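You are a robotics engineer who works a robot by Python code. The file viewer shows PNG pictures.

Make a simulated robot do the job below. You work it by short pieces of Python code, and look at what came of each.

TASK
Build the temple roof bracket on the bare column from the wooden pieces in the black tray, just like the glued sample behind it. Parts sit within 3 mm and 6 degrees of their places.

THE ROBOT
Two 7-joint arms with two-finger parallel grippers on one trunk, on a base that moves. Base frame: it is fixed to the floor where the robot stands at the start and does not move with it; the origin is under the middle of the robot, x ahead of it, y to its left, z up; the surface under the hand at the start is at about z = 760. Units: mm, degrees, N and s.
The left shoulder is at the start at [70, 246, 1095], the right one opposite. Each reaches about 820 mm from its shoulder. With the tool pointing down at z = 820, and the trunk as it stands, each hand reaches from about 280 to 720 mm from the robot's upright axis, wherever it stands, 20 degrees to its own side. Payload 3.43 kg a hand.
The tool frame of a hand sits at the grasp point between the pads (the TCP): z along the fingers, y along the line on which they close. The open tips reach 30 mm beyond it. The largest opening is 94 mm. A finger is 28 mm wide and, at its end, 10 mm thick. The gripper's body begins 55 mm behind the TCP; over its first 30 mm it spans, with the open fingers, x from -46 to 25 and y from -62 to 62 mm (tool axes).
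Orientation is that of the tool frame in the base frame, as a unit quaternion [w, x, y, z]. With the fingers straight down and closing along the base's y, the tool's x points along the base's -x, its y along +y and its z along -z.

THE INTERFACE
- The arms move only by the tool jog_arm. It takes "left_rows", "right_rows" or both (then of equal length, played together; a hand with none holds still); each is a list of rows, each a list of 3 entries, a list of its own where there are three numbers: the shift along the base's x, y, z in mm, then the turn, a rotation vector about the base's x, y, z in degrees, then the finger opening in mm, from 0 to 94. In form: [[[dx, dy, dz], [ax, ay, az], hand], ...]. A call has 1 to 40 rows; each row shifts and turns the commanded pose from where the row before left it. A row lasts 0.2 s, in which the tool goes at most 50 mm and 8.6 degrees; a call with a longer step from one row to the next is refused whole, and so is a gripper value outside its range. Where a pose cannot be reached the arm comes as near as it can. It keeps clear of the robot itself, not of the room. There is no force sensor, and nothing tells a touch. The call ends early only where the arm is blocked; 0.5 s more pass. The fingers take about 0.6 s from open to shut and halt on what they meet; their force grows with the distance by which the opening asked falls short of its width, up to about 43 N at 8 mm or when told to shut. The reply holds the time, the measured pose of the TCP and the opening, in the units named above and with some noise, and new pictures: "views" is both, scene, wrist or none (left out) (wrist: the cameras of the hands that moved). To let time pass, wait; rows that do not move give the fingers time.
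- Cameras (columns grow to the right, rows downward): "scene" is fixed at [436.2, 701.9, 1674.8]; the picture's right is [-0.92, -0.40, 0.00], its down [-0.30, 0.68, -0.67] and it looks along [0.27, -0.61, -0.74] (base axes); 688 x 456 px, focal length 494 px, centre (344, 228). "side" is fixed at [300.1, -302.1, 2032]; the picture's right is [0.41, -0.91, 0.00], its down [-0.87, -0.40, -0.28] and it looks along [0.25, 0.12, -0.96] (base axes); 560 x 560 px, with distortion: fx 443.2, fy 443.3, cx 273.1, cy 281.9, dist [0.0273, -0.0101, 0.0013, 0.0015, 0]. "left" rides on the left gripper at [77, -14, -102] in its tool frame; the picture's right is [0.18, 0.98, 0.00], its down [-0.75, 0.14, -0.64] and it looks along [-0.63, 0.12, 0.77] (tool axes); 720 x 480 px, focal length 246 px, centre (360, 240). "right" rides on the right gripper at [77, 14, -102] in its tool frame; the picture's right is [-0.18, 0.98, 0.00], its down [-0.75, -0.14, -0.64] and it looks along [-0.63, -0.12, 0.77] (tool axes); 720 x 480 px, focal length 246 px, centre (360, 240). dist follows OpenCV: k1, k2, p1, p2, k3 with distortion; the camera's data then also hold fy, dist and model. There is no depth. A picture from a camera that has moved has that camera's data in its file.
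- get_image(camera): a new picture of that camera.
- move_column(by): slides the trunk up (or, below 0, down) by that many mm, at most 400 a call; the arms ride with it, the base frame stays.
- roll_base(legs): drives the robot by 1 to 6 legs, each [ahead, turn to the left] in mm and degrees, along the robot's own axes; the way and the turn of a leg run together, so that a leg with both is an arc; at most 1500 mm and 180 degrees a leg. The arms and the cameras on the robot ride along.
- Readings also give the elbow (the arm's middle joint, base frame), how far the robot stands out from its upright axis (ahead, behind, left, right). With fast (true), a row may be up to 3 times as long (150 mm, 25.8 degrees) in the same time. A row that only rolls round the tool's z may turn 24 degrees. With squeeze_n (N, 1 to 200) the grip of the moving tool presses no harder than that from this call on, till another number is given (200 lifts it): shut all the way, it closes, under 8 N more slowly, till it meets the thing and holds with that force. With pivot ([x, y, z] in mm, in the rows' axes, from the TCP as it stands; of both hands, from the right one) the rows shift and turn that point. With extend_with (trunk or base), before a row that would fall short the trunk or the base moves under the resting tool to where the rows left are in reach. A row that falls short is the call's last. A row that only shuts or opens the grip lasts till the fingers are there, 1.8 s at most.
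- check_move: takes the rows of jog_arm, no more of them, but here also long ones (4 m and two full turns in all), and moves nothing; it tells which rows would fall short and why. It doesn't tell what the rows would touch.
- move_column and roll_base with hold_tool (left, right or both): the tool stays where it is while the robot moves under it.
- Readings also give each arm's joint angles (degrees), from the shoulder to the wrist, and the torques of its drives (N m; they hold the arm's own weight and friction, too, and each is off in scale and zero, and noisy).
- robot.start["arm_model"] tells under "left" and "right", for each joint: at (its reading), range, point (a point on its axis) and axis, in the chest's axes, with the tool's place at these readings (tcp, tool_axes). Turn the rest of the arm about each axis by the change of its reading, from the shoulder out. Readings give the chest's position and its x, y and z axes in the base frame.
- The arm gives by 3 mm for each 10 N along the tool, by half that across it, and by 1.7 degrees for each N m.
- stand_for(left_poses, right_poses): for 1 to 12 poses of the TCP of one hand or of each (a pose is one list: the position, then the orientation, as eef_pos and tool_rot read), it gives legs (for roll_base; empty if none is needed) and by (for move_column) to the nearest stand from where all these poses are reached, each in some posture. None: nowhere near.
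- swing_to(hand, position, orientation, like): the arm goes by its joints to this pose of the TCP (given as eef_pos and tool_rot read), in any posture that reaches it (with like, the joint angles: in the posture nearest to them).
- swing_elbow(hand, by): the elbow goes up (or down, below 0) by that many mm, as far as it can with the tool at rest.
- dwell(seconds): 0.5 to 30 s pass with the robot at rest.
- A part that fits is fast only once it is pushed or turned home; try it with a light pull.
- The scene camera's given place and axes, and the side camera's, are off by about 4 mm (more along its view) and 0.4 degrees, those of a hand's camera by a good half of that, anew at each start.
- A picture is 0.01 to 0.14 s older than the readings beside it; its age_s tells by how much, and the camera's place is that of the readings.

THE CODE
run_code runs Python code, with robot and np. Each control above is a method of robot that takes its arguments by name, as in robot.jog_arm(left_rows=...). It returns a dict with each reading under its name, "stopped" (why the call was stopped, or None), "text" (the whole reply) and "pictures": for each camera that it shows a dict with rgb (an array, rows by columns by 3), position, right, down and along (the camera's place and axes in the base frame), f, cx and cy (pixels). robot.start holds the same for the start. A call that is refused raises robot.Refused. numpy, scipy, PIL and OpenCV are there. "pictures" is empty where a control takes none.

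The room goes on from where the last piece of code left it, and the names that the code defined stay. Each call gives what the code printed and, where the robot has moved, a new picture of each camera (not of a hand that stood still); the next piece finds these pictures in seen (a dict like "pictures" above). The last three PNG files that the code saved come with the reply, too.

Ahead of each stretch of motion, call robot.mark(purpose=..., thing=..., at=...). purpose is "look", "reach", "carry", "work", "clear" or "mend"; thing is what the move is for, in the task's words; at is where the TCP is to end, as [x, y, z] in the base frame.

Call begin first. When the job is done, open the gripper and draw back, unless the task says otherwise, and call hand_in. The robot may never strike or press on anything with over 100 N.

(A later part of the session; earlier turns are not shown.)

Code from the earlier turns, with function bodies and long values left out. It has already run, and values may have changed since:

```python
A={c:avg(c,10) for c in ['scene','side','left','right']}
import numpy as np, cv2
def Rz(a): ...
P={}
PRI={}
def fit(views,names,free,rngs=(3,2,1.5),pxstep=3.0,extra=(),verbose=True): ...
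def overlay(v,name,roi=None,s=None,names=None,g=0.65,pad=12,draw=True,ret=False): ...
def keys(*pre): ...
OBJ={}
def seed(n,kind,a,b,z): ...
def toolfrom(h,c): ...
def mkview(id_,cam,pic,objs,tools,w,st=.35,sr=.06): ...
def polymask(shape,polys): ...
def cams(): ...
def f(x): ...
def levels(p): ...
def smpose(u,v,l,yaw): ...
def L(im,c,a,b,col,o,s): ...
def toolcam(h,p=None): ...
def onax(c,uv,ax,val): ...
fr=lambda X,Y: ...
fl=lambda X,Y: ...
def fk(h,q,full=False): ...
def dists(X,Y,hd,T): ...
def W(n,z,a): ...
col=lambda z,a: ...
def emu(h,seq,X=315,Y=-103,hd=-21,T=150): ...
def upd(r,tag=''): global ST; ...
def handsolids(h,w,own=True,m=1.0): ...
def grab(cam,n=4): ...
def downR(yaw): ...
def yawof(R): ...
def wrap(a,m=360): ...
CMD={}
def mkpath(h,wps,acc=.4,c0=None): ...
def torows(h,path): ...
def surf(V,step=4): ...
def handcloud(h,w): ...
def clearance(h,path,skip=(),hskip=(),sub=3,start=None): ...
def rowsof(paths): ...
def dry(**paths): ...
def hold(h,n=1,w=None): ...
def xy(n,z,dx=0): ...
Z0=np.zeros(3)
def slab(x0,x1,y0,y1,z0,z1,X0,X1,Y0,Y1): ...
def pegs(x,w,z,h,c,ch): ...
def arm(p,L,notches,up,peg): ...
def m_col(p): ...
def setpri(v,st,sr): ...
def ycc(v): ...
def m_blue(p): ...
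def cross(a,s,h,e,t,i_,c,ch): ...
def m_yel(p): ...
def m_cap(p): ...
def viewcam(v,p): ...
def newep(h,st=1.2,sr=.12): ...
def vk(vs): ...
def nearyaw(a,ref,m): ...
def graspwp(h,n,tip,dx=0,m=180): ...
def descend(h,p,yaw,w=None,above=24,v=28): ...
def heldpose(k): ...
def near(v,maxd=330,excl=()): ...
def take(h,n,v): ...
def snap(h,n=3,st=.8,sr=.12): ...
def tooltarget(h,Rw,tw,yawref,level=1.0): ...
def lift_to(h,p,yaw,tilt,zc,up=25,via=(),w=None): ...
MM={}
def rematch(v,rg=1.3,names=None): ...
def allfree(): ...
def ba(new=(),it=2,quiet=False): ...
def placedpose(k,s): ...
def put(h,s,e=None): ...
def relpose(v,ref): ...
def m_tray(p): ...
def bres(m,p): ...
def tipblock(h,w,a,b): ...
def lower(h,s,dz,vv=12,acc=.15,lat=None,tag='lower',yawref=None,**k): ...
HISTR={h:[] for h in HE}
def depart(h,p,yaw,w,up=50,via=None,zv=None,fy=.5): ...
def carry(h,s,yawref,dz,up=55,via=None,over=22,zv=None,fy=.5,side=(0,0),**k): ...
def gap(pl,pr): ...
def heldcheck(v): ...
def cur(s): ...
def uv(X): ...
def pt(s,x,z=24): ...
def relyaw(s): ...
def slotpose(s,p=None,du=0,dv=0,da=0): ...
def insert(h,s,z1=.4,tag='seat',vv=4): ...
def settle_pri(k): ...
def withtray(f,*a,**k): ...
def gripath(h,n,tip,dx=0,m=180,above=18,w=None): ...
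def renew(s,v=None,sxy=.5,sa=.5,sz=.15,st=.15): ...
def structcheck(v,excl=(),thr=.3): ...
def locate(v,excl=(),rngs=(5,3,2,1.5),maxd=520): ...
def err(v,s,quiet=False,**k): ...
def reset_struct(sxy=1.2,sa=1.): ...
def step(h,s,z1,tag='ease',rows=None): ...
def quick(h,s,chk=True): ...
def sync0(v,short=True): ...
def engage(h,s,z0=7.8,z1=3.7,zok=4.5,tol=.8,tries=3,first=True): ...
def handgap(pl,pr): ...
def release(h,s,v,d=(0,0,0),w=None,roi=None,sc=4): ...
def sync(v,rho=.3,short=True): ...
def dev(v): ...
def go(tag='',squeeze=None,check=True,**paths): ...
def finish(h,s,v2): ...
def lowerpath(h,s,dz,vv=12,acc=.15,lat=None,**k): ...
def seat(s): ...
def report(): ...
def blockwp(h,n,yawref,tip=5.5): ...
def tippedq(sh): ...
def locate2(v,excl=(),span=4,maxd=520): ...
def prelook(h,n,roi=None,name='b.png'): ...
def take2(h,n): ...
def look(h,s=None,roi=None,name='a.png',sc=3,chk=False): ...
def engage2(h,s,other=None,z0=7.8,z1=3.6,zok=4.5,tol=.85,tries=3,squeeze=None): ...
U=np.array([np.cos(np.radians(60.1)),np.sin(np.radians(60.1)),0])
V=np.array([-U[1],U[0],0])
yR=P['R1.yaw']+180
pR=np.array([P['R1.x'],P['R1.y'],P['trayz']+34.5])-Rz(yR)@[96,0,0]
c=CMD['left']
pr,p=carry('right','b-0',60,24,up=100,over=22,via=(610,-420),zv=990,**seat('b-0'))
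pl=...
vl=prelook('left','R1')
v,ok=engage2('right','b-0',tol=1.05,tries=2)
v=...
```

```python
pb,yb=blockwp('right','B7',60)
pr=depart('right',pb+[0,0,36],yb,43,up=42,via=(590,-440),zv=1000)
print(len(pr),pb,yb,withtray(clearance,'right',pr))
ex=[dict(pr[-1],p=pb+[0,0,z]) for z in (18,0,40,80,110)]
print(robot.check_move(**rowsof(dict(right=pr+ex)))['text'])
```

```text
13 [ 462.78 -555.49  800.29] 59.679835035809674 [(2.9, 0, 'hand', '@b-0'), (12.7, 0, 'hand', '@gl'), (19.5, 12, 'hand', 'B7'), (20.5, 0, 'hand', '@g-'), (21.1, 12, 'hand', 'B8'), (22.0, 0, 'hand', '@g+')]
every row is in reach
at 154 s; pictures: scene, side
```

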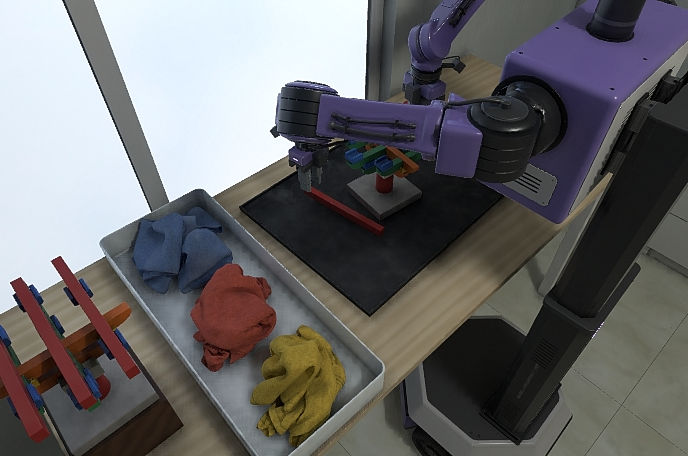

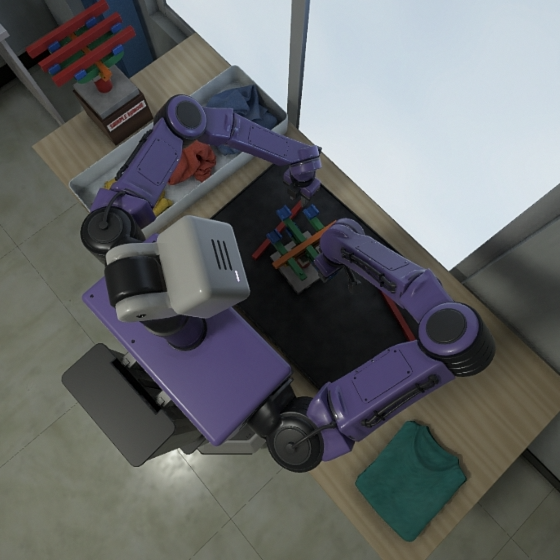

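```python
robot.mark(purpose='reach',thing='blue block',at=np.round(pb).tolist())
r=go('reach',right=pr)
vr=prelook('right','B7',roi=(200,60,560,290)); sync(vr,.3,short=False)
pr,pg,cl=gripath('right','B7',5.8,m=90,w=43)
```

```text
# reach right t=157.2 read-cmd [ 0.42 -0.21  1.51] w 42.8 q [136, 102, 6, 125, -100, -77, -22]
v118right inliers [514, 509, 261, 243, 236, 224, 199, 154, 103] offset [-0.37  1.52 -0.32  0.16  0.03 -0.27] sd 0.12
B7 moved by [ 0.04  0.02 -0.01] resid 0.17 found 0.85
dev [-0.35  1.5  -0.26]
grip clearance [(2.0, 3, 'hand', 'TRAY'), (3.7, 3, 'hand', 'B7'), (9.4, 3, 'hand', 'B8')]
at 157 s; pictures: scene, right, side, b.png
```

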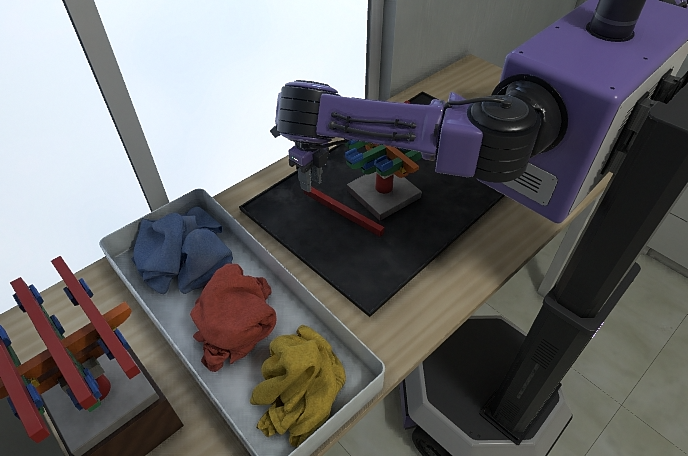

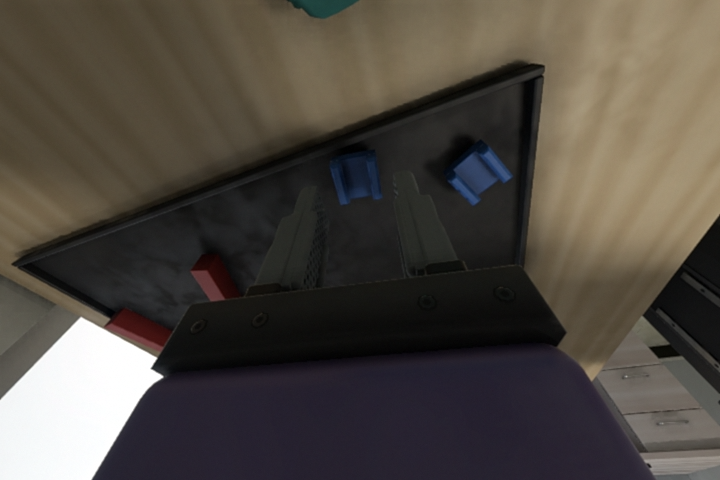

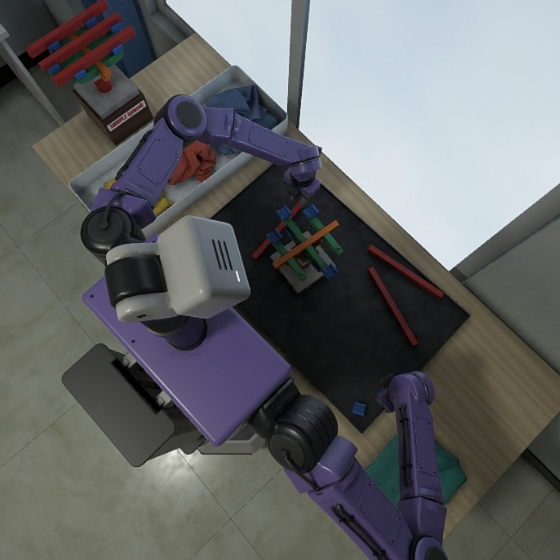

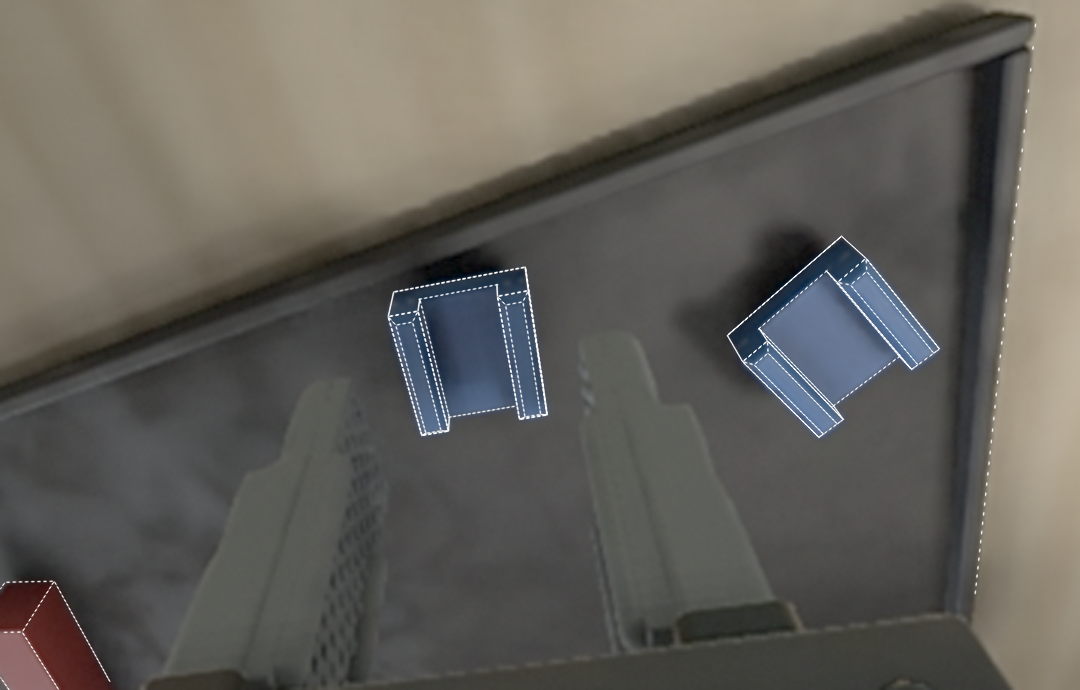

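```python
pr,pg,cl=gripath('right','B7',8.5,dx=2,m=90,w=41)
assert min([c[0] for c in cl if c[3] not in('B7',)]+[99])>3.5
r=go('grip',squeeze=18,right=pr)
g=take2('right','B7')
pr,p=carry('right','b--',60,24,up=80,over=22,via=(620,-450),zv=985,**seat('b--'))
print(len(pr),p,withtray(clearance,'right',pr),min(handgap(hold('left',1),pr)))
print(robot.check_move(**rowsof(dict(right=pr)))['text'])
```

```text
grip clearance [(3.2, 3, 'hand', 'B7'), (4.1, 3, 'hand', 'TRAY'), (9.9, 3, 'hand', 'B8')]
# grip right t=159.5 read-cmd [ 0.8  -0.61  0.51] w 29.6
v119right inliers [297, 296, 265, 175, 161, 153, 126, 123, 116] offset [ 0.83  0.49 -0.24  0.13  0.12  0.03] sd 0.15
v119right n 335 res 0.18 offset [ 0.83  0.49 -0.24  0.13  0.12  0.03] sd 0.15
as it lay, in tool frame [ 2.88  0.36 38.26] yaw -0.026544951310825127
v119right n 205 of 272 med 0.22 | 
hB7.x=2.87(0.16)  hB7.y=-0.06(0.14)  hB7.z=38.18(0.23)  hB7.a=-0.13(0.36)  hB7.b=0.04(0.24)  hB7.c=-0.01(0.29)
held found 0.75 res 0.22
CHECK HELD FIT
15 [ 743.78 -281.61  968.8 ] [(2.9, 0, 'part', 'TRAY'), (5.0, 0, 'hand', 'TRAY'), (12.4, 0, 'hand', 'B8'), (17.5, 14, 'part', '@g-'), (17.8, 14, 'hand', '@b-0'), (20.0, 10, 'part', '@b-0')] 110
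every row is in reach
at 159 s; pictures: scene, right, side, a.png
```

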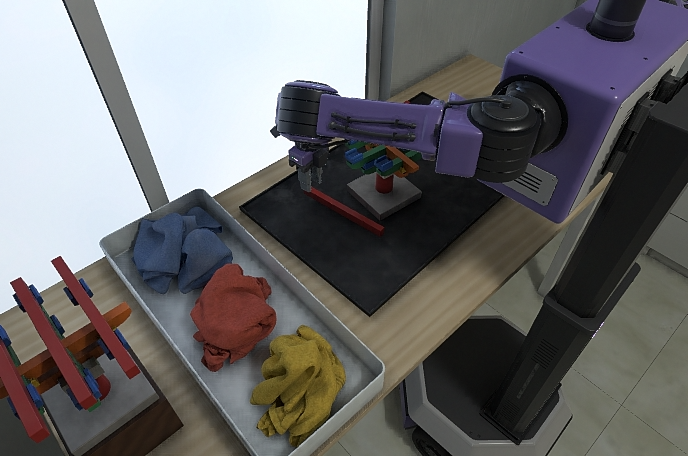

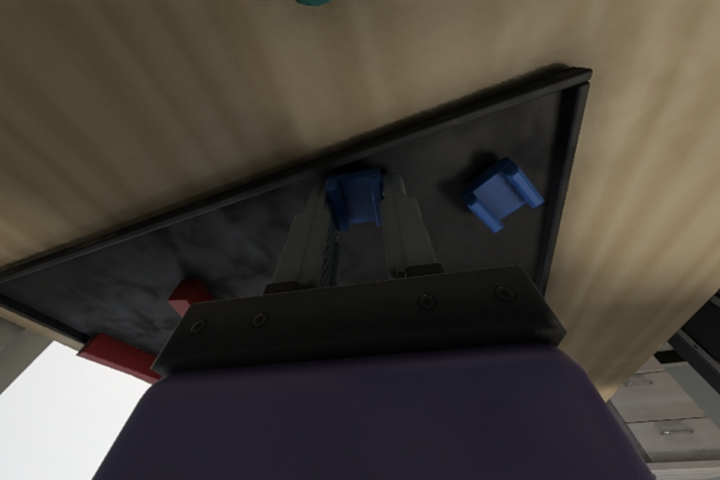

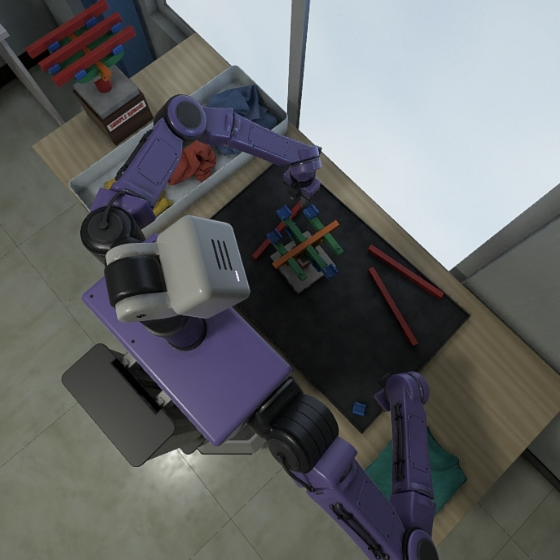

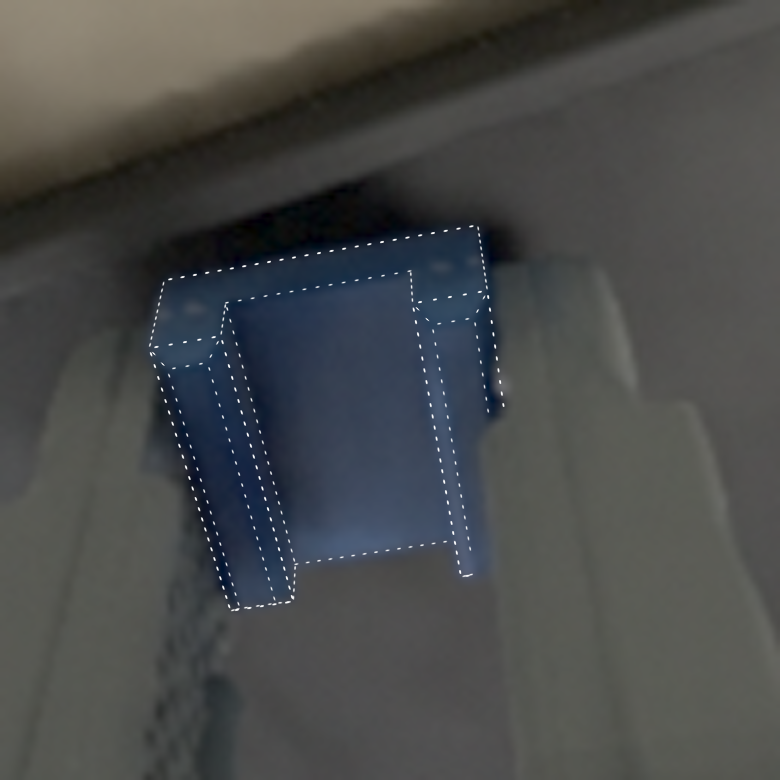

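```python
ba([g],quiet=True); sync(g,0)
pr,p=carry('right','b--',60,24,up=80,over=22,via=(645,-455),zv=990,**seat('b--'))
print(withtray(clearance,'right',pr))
robot.mark(purpose='carry',thing='blue block',at=np.round(p).tolist())
r=go('carry',right=pr)
v=look('right','b--',(230,100,530,290),sc=3,chk=True); sync(v,0,short=False)
```

```text
[(2.8, 0, 'part', 'TRAY'), (4.7, 0, 'hand', 'TRAY'), (12.8, 0, 'hand', 'B8'), (17.5, 14, 'part', '@g-'), (17.8, 14, 'hand', '@b-0')]
# carry right t=163.0 read-cmd [0.53 0.01 2.3 ] w 29.6 q [114, 12, 53, 95, -46, -69, 8]
v120right inliers [1185, 996, 953, 838, 777, 764, 637, 602, 512] offset [ 0.   -1.06  1.81 -0.    0.    0.05] sd 0.06
held change [-0.15 -0.17  0.55 -0.05  0.53 -0.11] sd [0.26 0.11 0.34 0.31 0.56 0.25]
structure: checked 8 shifted {'gl': array([-0.21,  0.74,  0.06, -0.05,  0.01,  0.15]), 'g-': array([ 0.41, -0.39,  0.02,  0.05,  0.02,  0.03])}
seat {'du': -0.18, 'dv': 0.31, 'da': -0.41}
>>> part - seat b-- [-1.19 -0.15 25.64] rot [ 0.05  0.08 -0.05]
at 163 s; pictures: scene, right, side, a.png
```

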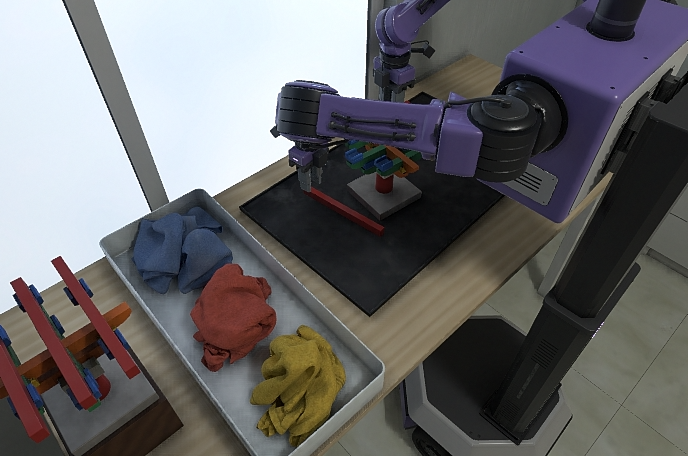

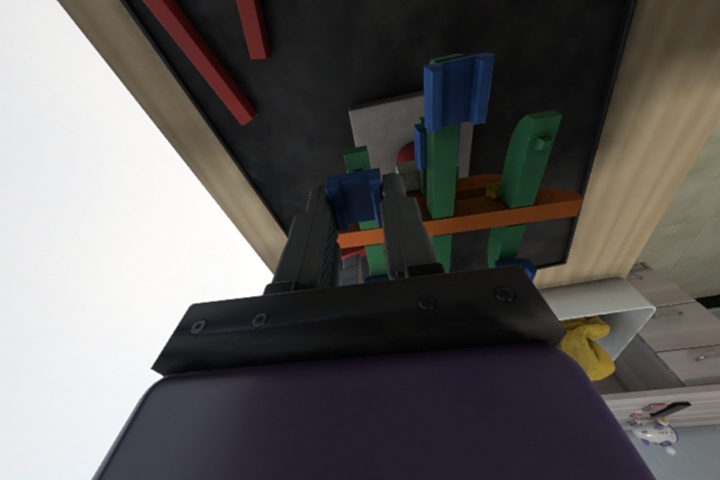

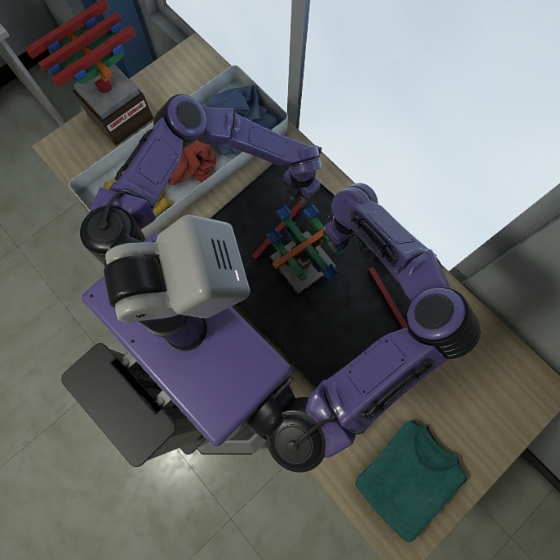

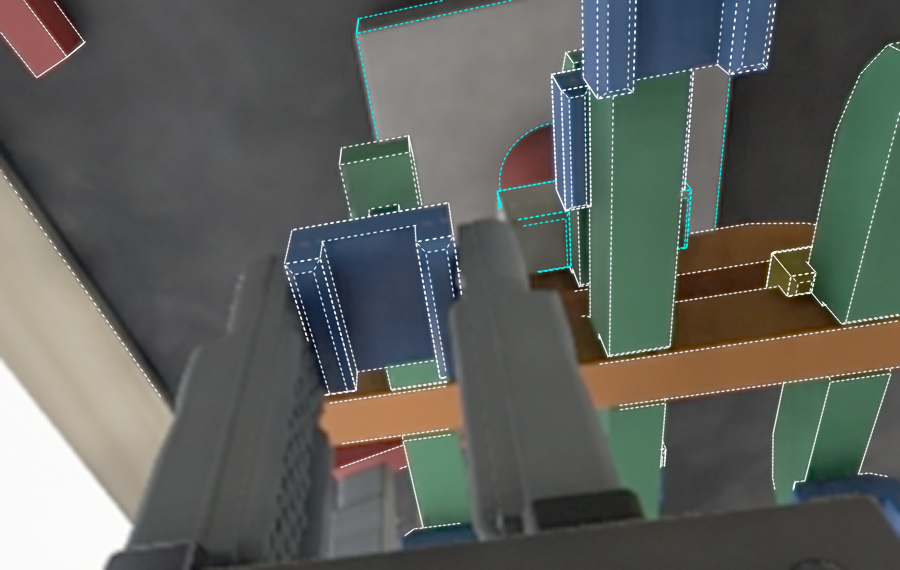

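```python
v,ok=engage2('right','b--',tol=1.05,tries=2); print(ok)
if ok:
    try: v=release('right','b--',v)
    except RuntimeError as e: print(e)
```

```text
# lower right t=164.0 read-cmd [ 1.07 -0.82  1.96] w 29.6
v121right n 1421 res 0.21 offset [ 0.52  0.12  0.79 -0.05  0.09 -0.06] sd 0.05
dev [0.52 0.12 0.79]
>>> part - seat b-- [ 0.3  -0.35  8.59] rot [ 0.05  0.09 -0.06]
step [-0.22 -0.04 -4.5 ]
# ease right t=165.0 read-cmd [ 0.67 -1.02 -0.04] w 29.6
v122right n 1416 res 0.21 offset [-0.03 -0.58 -0.63 -0.08  0.1  -0.06] sd 0.05
dev [ 0.18 -0.52 -0.31]
structure: checked 8 shifted none
>>> part - seat b-- [-0.59 -0.23  2.98] rot [ 0.05  0.12 -0.06]
True
# open right t=165.6 read-cmd [ 0.47 -1.12 -0.34] w 39.6
v123right n 1437 res 0.23 offset [-0.23 -0.64 -0.98  0.15 -0.34 -0.09] sd 0.05
v123right n 421 of 495 med 0.22 | 
FREE FIT [-0.3  -0.01 -1.05 -0.03  0.34 -1.02]
structure: checked 8 shifted {'ol': array([-0.73,  0.  ,  0.07, -0.36, -0.2 ,  0.21])}
PLACED b-- [-0.69  0.1  -0.07  0.    0.02 -0.93]
at 166 s; pictures: scene, right, side
```

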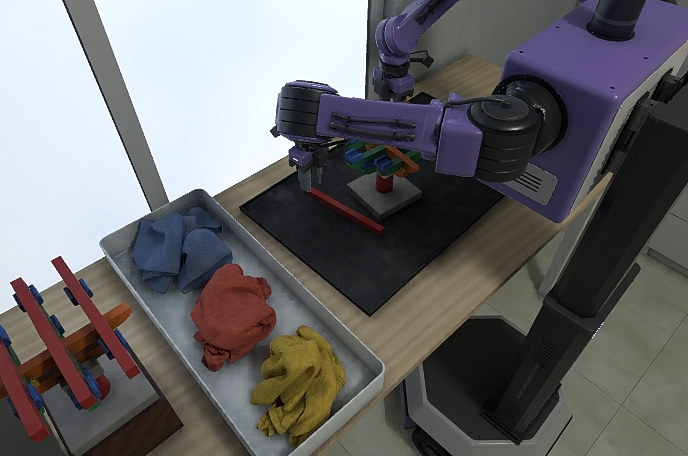

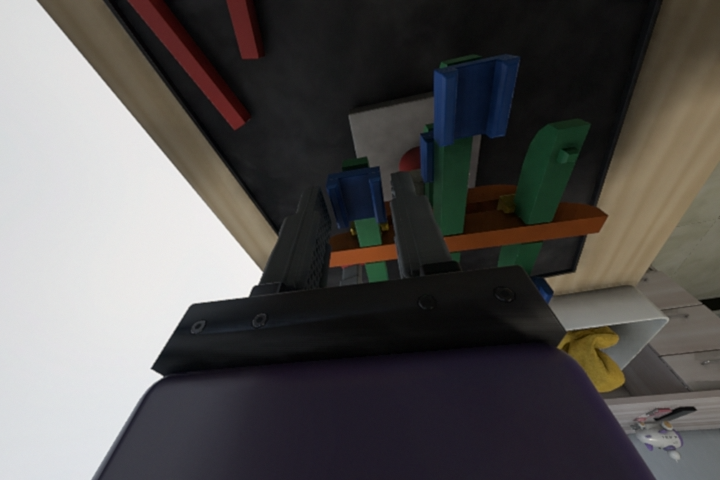

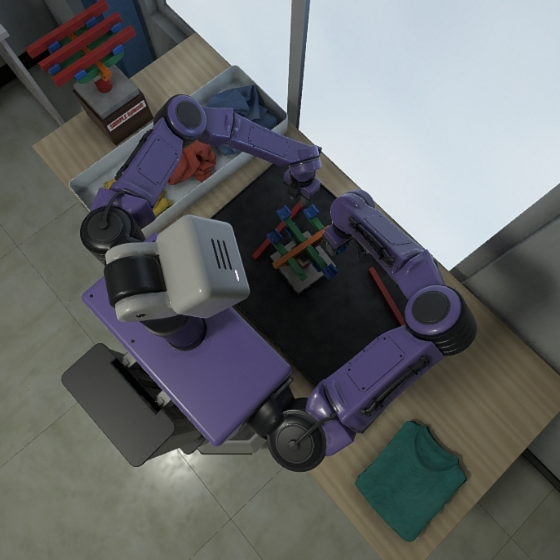

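```python
for yref in (8,98):
    pb,yb=blockwp('right','B8',yref); c=CMD['right']
    for via in ((600,-450),(560,-500)):
        pr=depart('right',pb+[0,0,36],yb,43,up=42,via=via,zv=975)
        ex=[dict(pr[-1],p=pb+[0,0,z]) for z in (18,0)]
        pt_,yt=slotpose('b-+')[1]+[0,0,35.5],yb-38
        back=mkpath('right',[dict(p=pb+[0,0,50],r=20),dict(p=[560,-400,960],yaw=(yb+yt)/2,r=90),dict(p=pt_+[0,0,46],yaw=yt,r=15),dict(p=pt_)],acc=.33,c0=ex[-1])
        t=robot.check_move(**rowsof(dict(right=pr+ex+back)))['text']
        print(yref,via,len(pr),len(back),withtray(clearance,'right',pr+ex),t[:300])
```

```text
8 (600, -450) 15 15 [(2.7, 0, 'hand', '@b--'), (4.0, 16, 'hand', 'B8'), (6.6, 0, 'hand', '@b-0'), (8.0, 16, 'hand', 'TRAY'), (13.3, 0, 'hand', '@g-'), (21.2, 0, 'hand', '@gl')] every row is in reach
8 (560, -500) 15 15 [(2.7, 0, 'hand', '@b--'), (4.0, 16, 'hand', 'B8'), (6.7, 0, 'hand', '@b-0'), (8.0, 16, 'hand', 'TRAY'), (13.5, 0, 'hand', '@g-'), (21.2, 0, 'hand', '@gl')] every row is in reach
98 (600, -450) 15 15 [(0.8, 16, 'hand', 'TRAY'), (2.7, 0, 'hand', '@b--'), (4.0, 16, 'hand', 'B8'), (6.6, 0, 'hand', '@b-0'), (13.3, 0, 'hand', '@g-'), (21.2, 0, 'hand', '@gl')] every row is in reach
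98 (560, -500) 15 15 [(0.8, 16, 'hand', 'TRAY'), (2.7, 0, 'hand', '@b--'), (4.0, 16, 'hand', 'B8'), (6.7, 0, 'hand', '@b-0'), (13.5, 0, 'hand', '@g-'), (21.2, 0, 'hand', '@gl')] every row is in reach
at 166 s; pictures: scene, side
```

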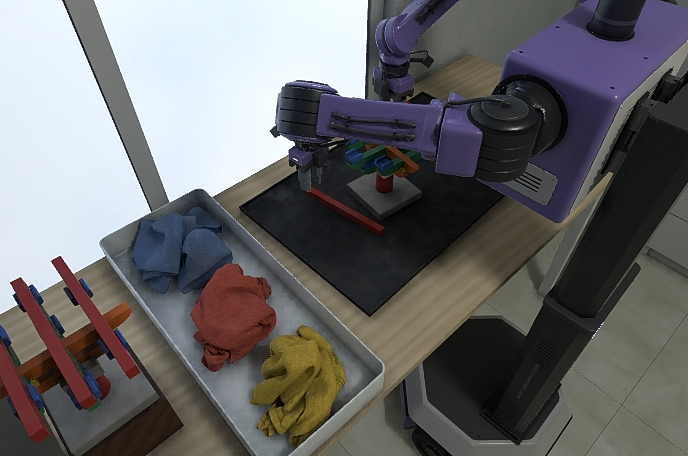

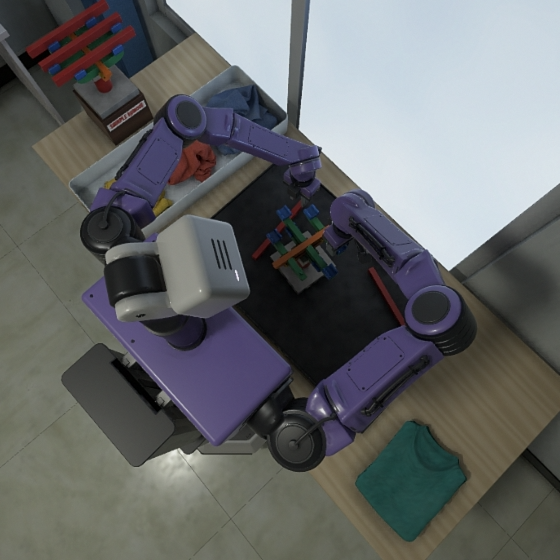

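```python
pb,yb=blockwp('right','B8',8)
pr=depart('right',pb+[0,0,36],yb,43,up=45,via=(610,-455),zv=985)
print(withtray(clearance,'right',pr))
robot.mark(purpose='reach',thing='blue block',at=np.round(pb).tolist())
r=go('reach',right=pr)
vr=prelook('right','B8',roi=(200,60,560,290)); sync(vr,.3,short=False)
pr,pg,cl=gripath('right','B8',6,m=90,w=43)
```

```text
[(2.8, 0, 'hand', '@b--'), (6.7, 0, 'hand', '@b-0'), (13.4, 0, 'hand', '@g-'), (19.5, 14, 'hand', 'B8'), (21.2, 0, 'hand', '@gl')]
# reach right t=169.2 read-cmd [-0.37 -1.45 -1.89] w 42.5 q [147, 73, -26, 136, -120, -48, 51]
v124right inliers [165, 153, 139, 137, 122, 122, 117, 108, 84] offset [-0.03 -4.7  -1.8  -0.09  0.19 -0.  ] sd 0.63
B8 moved by [-0.12  0.63  0.73] resid 0.21 found 0.61
dev [-0.27 -4.29 -1.41]
grip clearance [(3.7, 3, 'hand', 'B8'), (8.0, 3, 'hand', 'TRAY')]
at 169 s; pictures: scene, right, side, b.png
```

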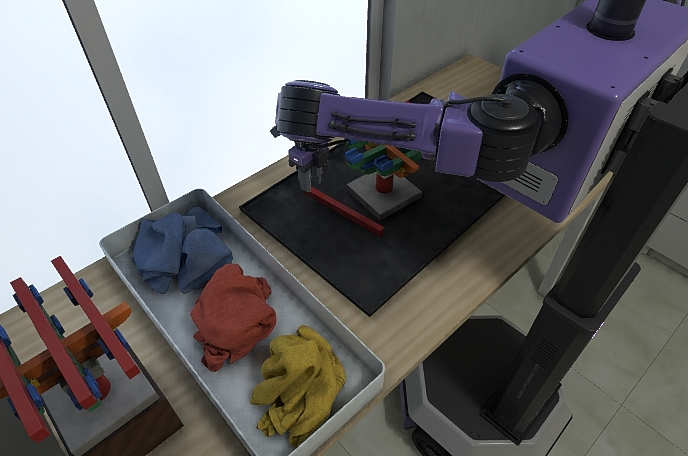

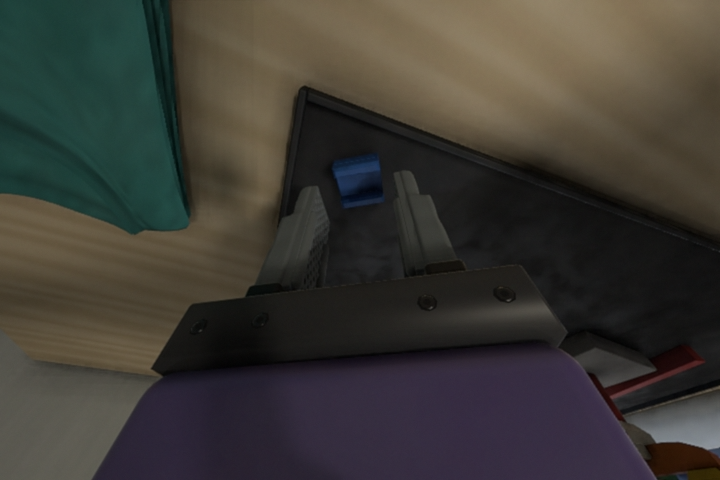

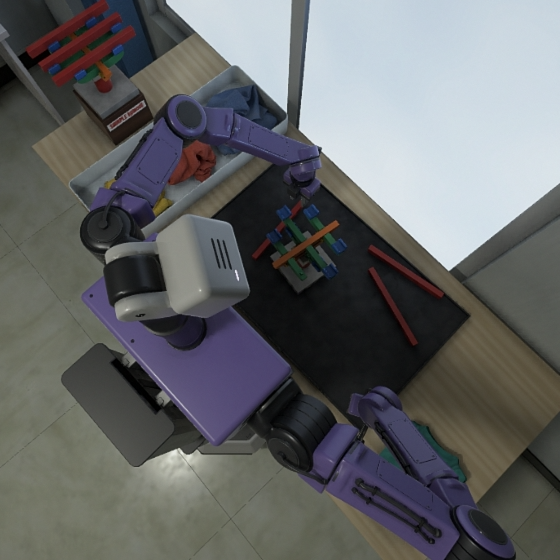

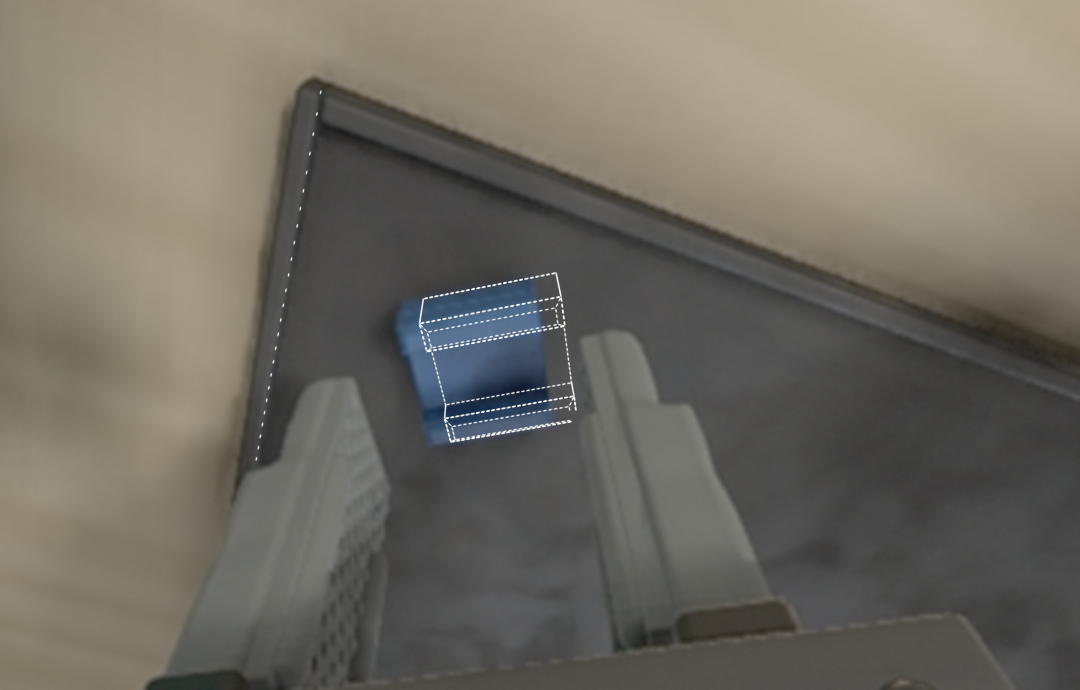

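```python
MM.pop(vr['id'],None); HISTR['right'].pop(); ba([],it=1,quiet=True); print([round(P['B8.'+a],2) for a in('x','y','yaw')])
sync(vr,0,short=False)
v=snap('right'); ks=keys(v['id']+'.'); v['objs'].append(OBJ['TRAY']); res=[]
for dx in(-2,0,2):
  for dy in(-1,1,3):
    for k in ks: P[k]=0.
    P[ks[0]]=dx; P[ks[1]]=dy; P[ks[2]]=-2
    sd,M_=fit([v],['B8'],ks,rngs=(3,2,1.5),pxstep=1.5,verbose=False); r_=np.concatenate([bres(m,P) for m in M_]); res.append((int((np.abs(r_)<.6).sum()),sum(m['n0'] for m in M_),np.round([P[k] for k in ks],2)))
res.sort(key=lambda a:-a[0]); print(res[:4])
for k,a in zip(ks,res[0][2]): P[k]=a
overlay(v,'a.png',(260,70,440,230),5,g=.55); print(dev(v))
```

```text
[np.float64(399.57), np.float64(-504.35), np.float64(-81.95)]
[(377, 485, array([-0.65, -0.24, -2.11,  0.  ,  0.09, -0.05])), (377, 485, array([-0.66, -0.24, -2.11,  0.  ,  0.09, -0.05])), (376, 485, array([-0.66, -0.24, -2.11,  0.  ,  0.09, -0.05])), (374, 485, array([-0.68, -0.23, -2.1 ,  0.  ,  0.09, -0.04]))]
[-0.65 -0.24 -2.11]
at 169 s; pictures: a.png
```

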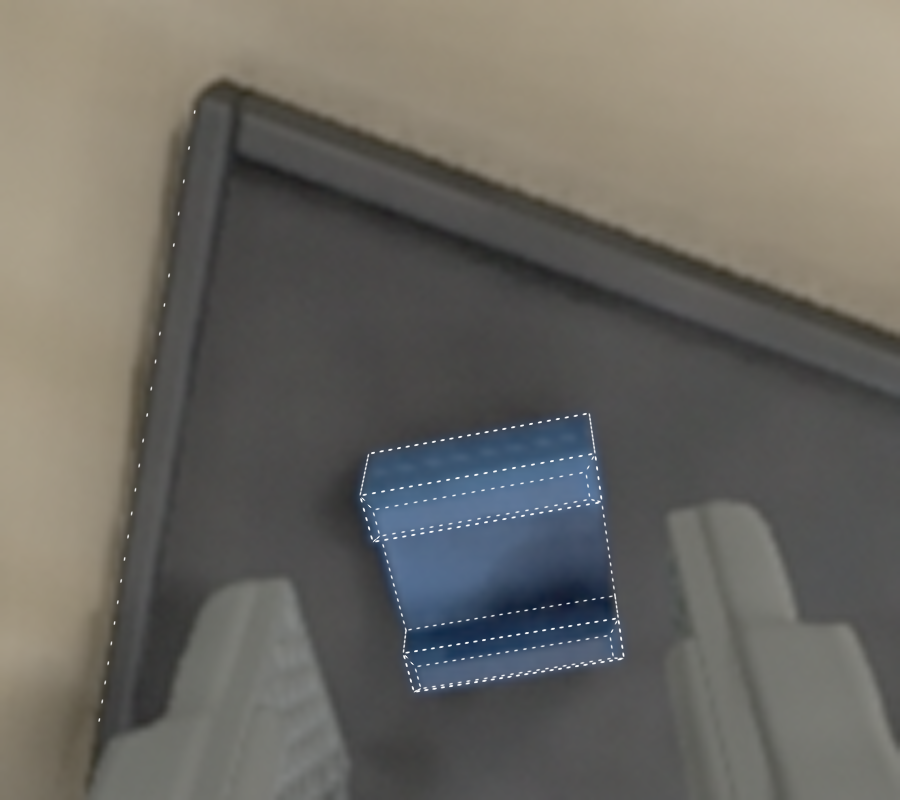

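```python
v['used']=True; sync(v,.3,short=False)
pr,pg,cl=gripath('right','B8',6.2,m=90,w=43)
r=go('grip',squeeze=18,right=pr)
g=snap('right'); take('right','B8',g); ks=keys('hB8.'); res=[]; c0_=round(P['hB8.c']/90)*90
PRI['hB8.z']=(36,.7); PRI['hB8.y']=(0,.25); PRI['hB8.x']=(0,1.5); PRI['hB8.a']=(0,.3); PRI['hB8.b']=(0,.25)
for x0 in (-3,-1.5,0,1.5,3):
    P.update({'hB8.x':x0,'hB8.y':0,'hB8.z':36,'hB8.a':0,'hB8.b':0,'hB8.c':c0_})
    sd,M_=fit([g],['hB8'],ks,rngs=(3,2,1.5),pxstep=1.5,verbose=False); r_=np.concatenate([bres(m,P) for m in M_]); res.append((int((np.abs(r_)<.6).sum()),sum(m['n0'] for m in M_),np.round([P[k] for k in ks],2)))
res.sort(key=lambda a:-a[0]); print(res)
for k,a in zip(ks,res[0][2]): P[k]=a
overlay(g,'a.png',(310,150,420,260),6,g=.55)
```

```text
grip clearance [(3.8, 3, 'hand', 'B8'), (8.0, 3, 'hand', 'TRAY')]
# grip right t=171.6 read-cmd [ 0.03 -1.55  0.01] w 29.9
v126right n 78 res 0.09 offset [ 0.16 -0.02 -1.95  0.02 -0.07 -0.04] sd 0.82
as it lay, in tool frame [ 0.2   0.03 34.25] yaw 0.040341231844010395
v126right n 200 of 250 med 0.19 | 
hB8.x=0.65(0.17)  hB8.y=0.25(0.14)  hB8.z=34.59(0.21)  hB8.a=-0.06(0.35)  hB8.b=0.20(0.20)  hB8.c=-90.04(0.31)
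[(302, 411, array([ -0.29,  -0.08,  35.84,  -0.07,  -0.19, -89.79])), (297, 413, array([ -0.3 ,  -0.1 ,  35.84,  -0.06,  -0.2 , -89.78])), (199, 456, array([  3.32,  -0.12,  35.99,   0.13,  -0.07, -89.72])), (193, 423, array([  1.35,   0.13,  38.49,  -0.17,   0.49, -90.54])), (171, 373, array([ -3.43,  -0.16,  36.27,  -0.02,   0.31, -89.88]))]
at 172 s; pictures: scene, right, side, a.png
```

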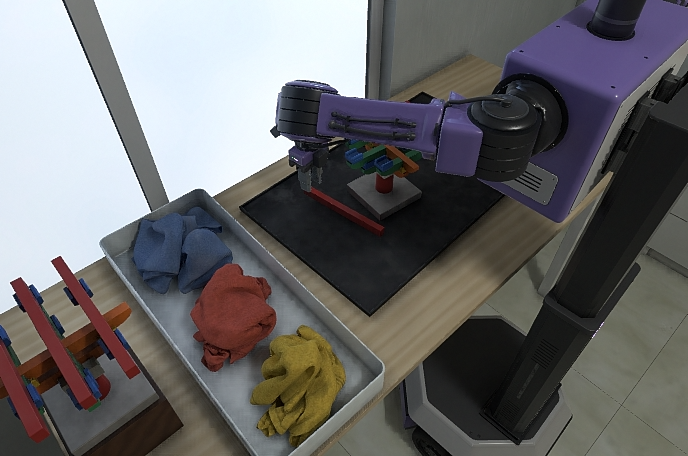

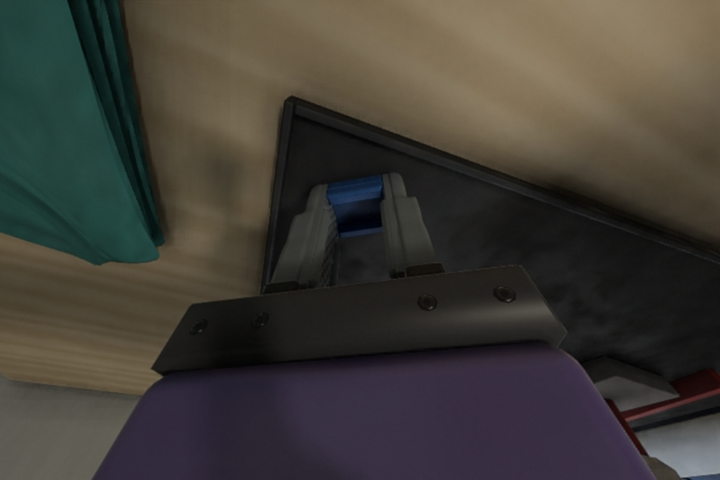

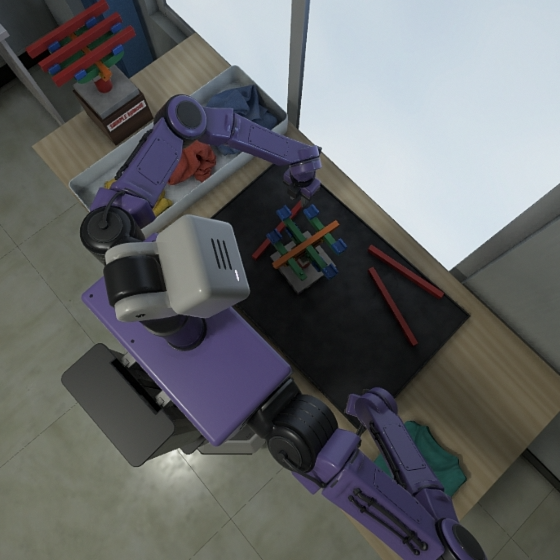

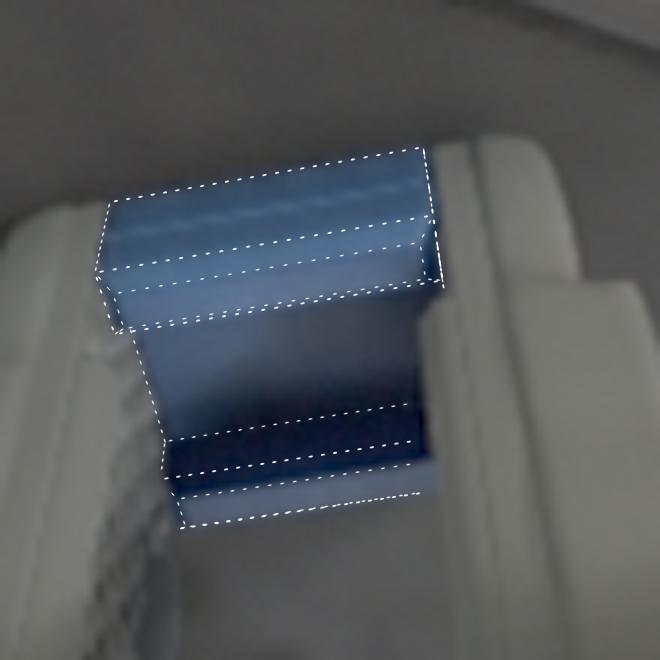

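```python
PRI['hB8.z']=(35.65,.2); rematch(g,1.5,['hB8']); ba([],it=1,quiet=True); print(np.round([P[k] for k in ks],2))
c=CMD['right']
pr,p=carry('right','b-+',-30,24,up=55,over=24,via=(560,-400),zv=975,**seat('b-+'))
print(len(pr),p,withtray(clearance,'right',pr)); print([ (np.round(a['p']).astype(int).tolist()) for a in pr]); print(robot.check_move(**rowsof(dict(right=pr)))['text'])
```

```text
[ -0.17  -0.04  35.67  -0.02  -0.1  -89.76]
15 [ 638.61 -223.54  966.32] [(11.2, 0, 'hand', 'TRAY'), (15.9, 0, 'part', 'TRAY'), (17.3, 14, 'part', '@g+'), (20.0, 14, 'part', '@b-0'), (22.4, 14, 'hand', '@b-0'), (23.8, 14, 'hand', '@g+')]
[[400, -504, 807], [400, -504, 827], [406, -500, 857], [433, -483, 881], [463, -463, 903], [493, -444, 925], [522, -422, 947], [549, -395, 965], [572, -364, 980], [592, -328, 991], [609, -290, 999], [625, -254, 1007], [636, -229, 1011], [639, -224, 997], [639, -224, 990]]
every row is in reach
at 172 s; pictures: scene, side
```

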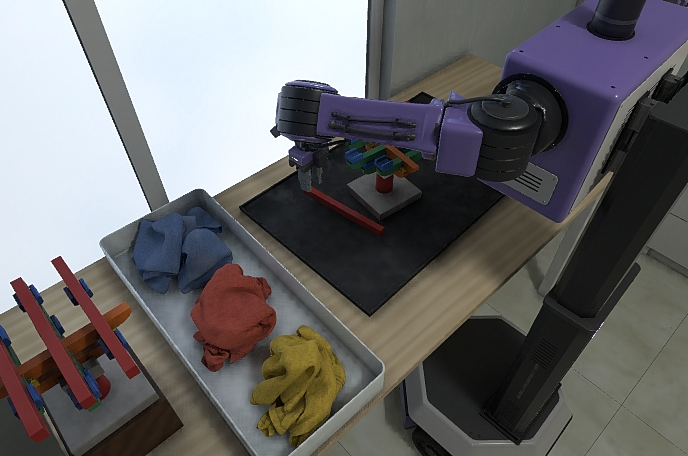

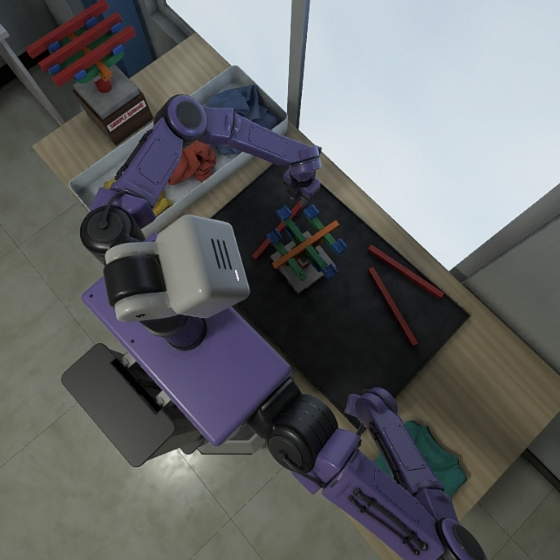

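```python
robot.mark(purpose='carry',thing='blue block',at=np.round(p).tolist())
r=go('carry',right=pr)
v=look('right','b-+',(230,100,530,290),sc=3,chk=True); sync(v,0,short=False)
vl=prelook('left','R1',roi=(260,100,560,300)); sync(vl,0,short=False)
```

```text
# carry right t=175.0 read-cmd [-0.11  1.14  3.68] w 29.9 q [122, 9, 54, 117, -53, -61, 116]
v127right inliers [1194, 1189, 901, 894, 772, 716, 623, 599, 585] offset [-0.3   0.93  2.5  -0.2   0.3   0.04] sd 0.07
held change [-0.45 -0.1  -0.74  0.01 -1.88  0.05] sd [0.32 0.13 0.34 0.38 0.43 0.33]
structure: checked 7 shifted {'b1+': array([-0.36, -0.18, -0.01, -0.07, -0.01, -0.31]), 'ol': array([ 0.48, -0.07,  0.01, -0.05,  0.08,  0.  ]), 'b+0': array([ 0.35, -0.18,  0.05,  0.25, -0.05, -0.03])}
seat {'du': 0.38, 'dv': 0.65, 'da': -0.36}
>>> part - seat b-+ [ 0.46  0.87 26.53] rot [0.07 0.31 0.12]
v128left inliers [291, 289, 274, 258, 217, 216, 209, 181, 123] offset [-0.77 -1.27 -0.45  0.12 -0.06  0.19] sd 0.07
R1 moved by [-0.46 -0.09  0.11] resid 0.37 found 0.69
dev [-0.74 -1.25 -0.37]
at 175 s; pictures: scene, right, side, a.png, b.png
```

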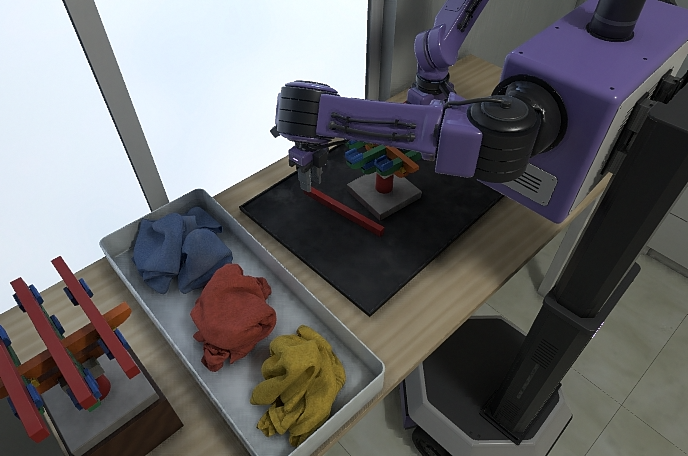

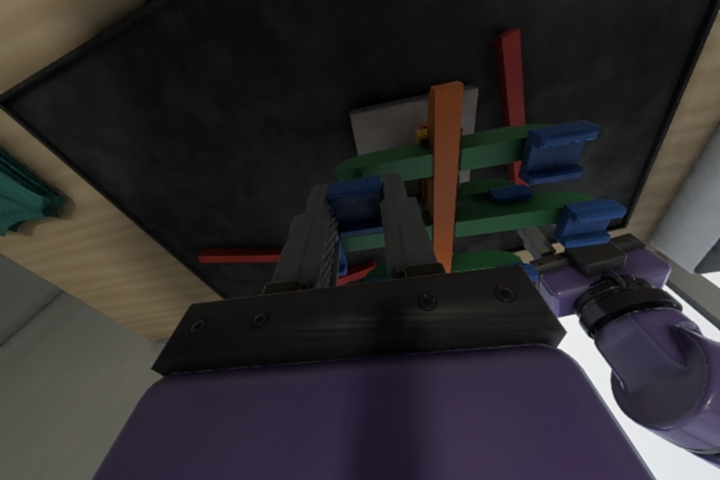

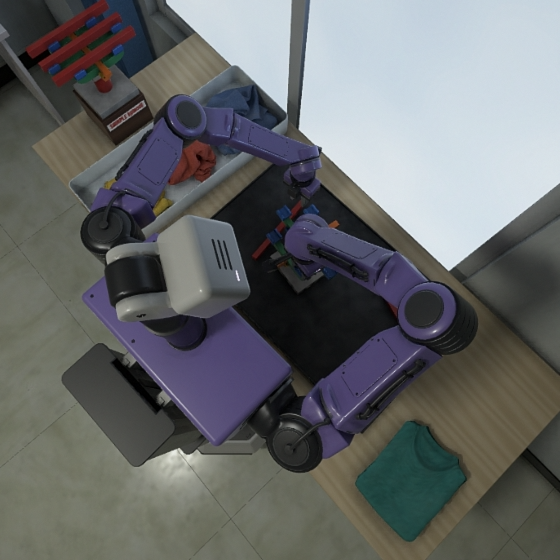

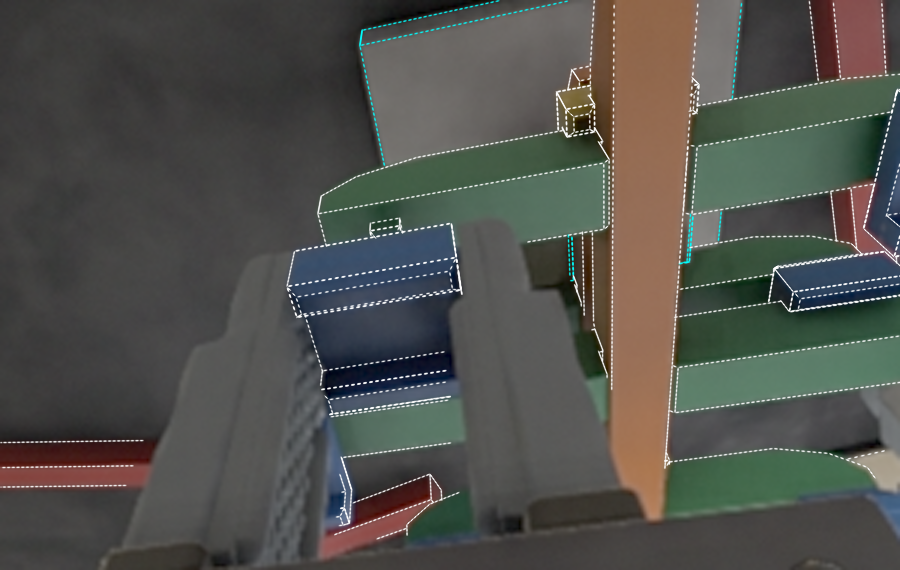

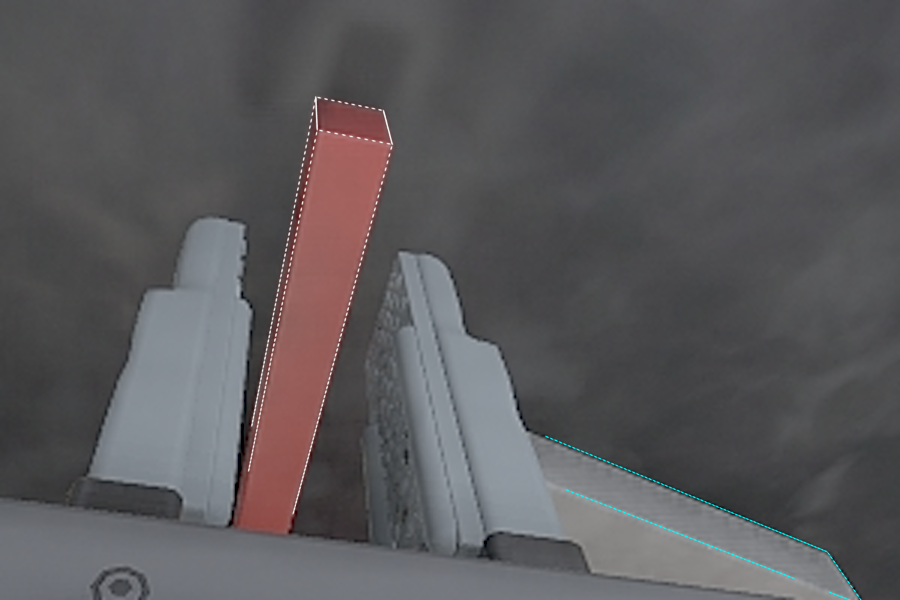

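```python
print([k for k in g.keys()])
im=lambda w:(w['rgb'] if 'rgb' in w else w['img']).astype(float)
from PIL import Image
A=im(g)[165:250,320:400]; B=im(v)[165:250,320:400]
out=np.concatenate([A,B],1); out=255*(out/out.max())**.55
Image.fromarray(out.astype(np.uint8)).resize((160*8,85*8),Image.BICUBIC).save('a.png')
for nm,w in(('tray',g),('now',v)):
    I=im(w); bl=I[...,2]-(I[...,0]+I[...,1])/2
    prof=np.mean([np.interp(np.arange(170,245,1.)-(c_-355)*.185,np.arange(480),bl[:,c_]) for c_ in range(345,372)],0)
    print(nm,np.round(prof).astype(int).tolist())
```

```text
['id', 'cam', 'c0', 'im', 'objs', 'tools', 'w', 'Rt', 'tt', 'time', 'rep', 'read', 'ycc']
Traceback (most recent call last):
  File "code135", line 4, in <module>
    A=im(g)[165:250,320:400]; B=im(v)[165:250,320:400]
      ~~^^^
  File "code135", line 2, in <lambda>
    im=lambda w:(w['rgb'] if 'rgb' in w else w['img']).astype(float)
                                             ~^^^^^^^
KeyError: 'img'
at 175 s; pictures: none, as the robot has not moved
```

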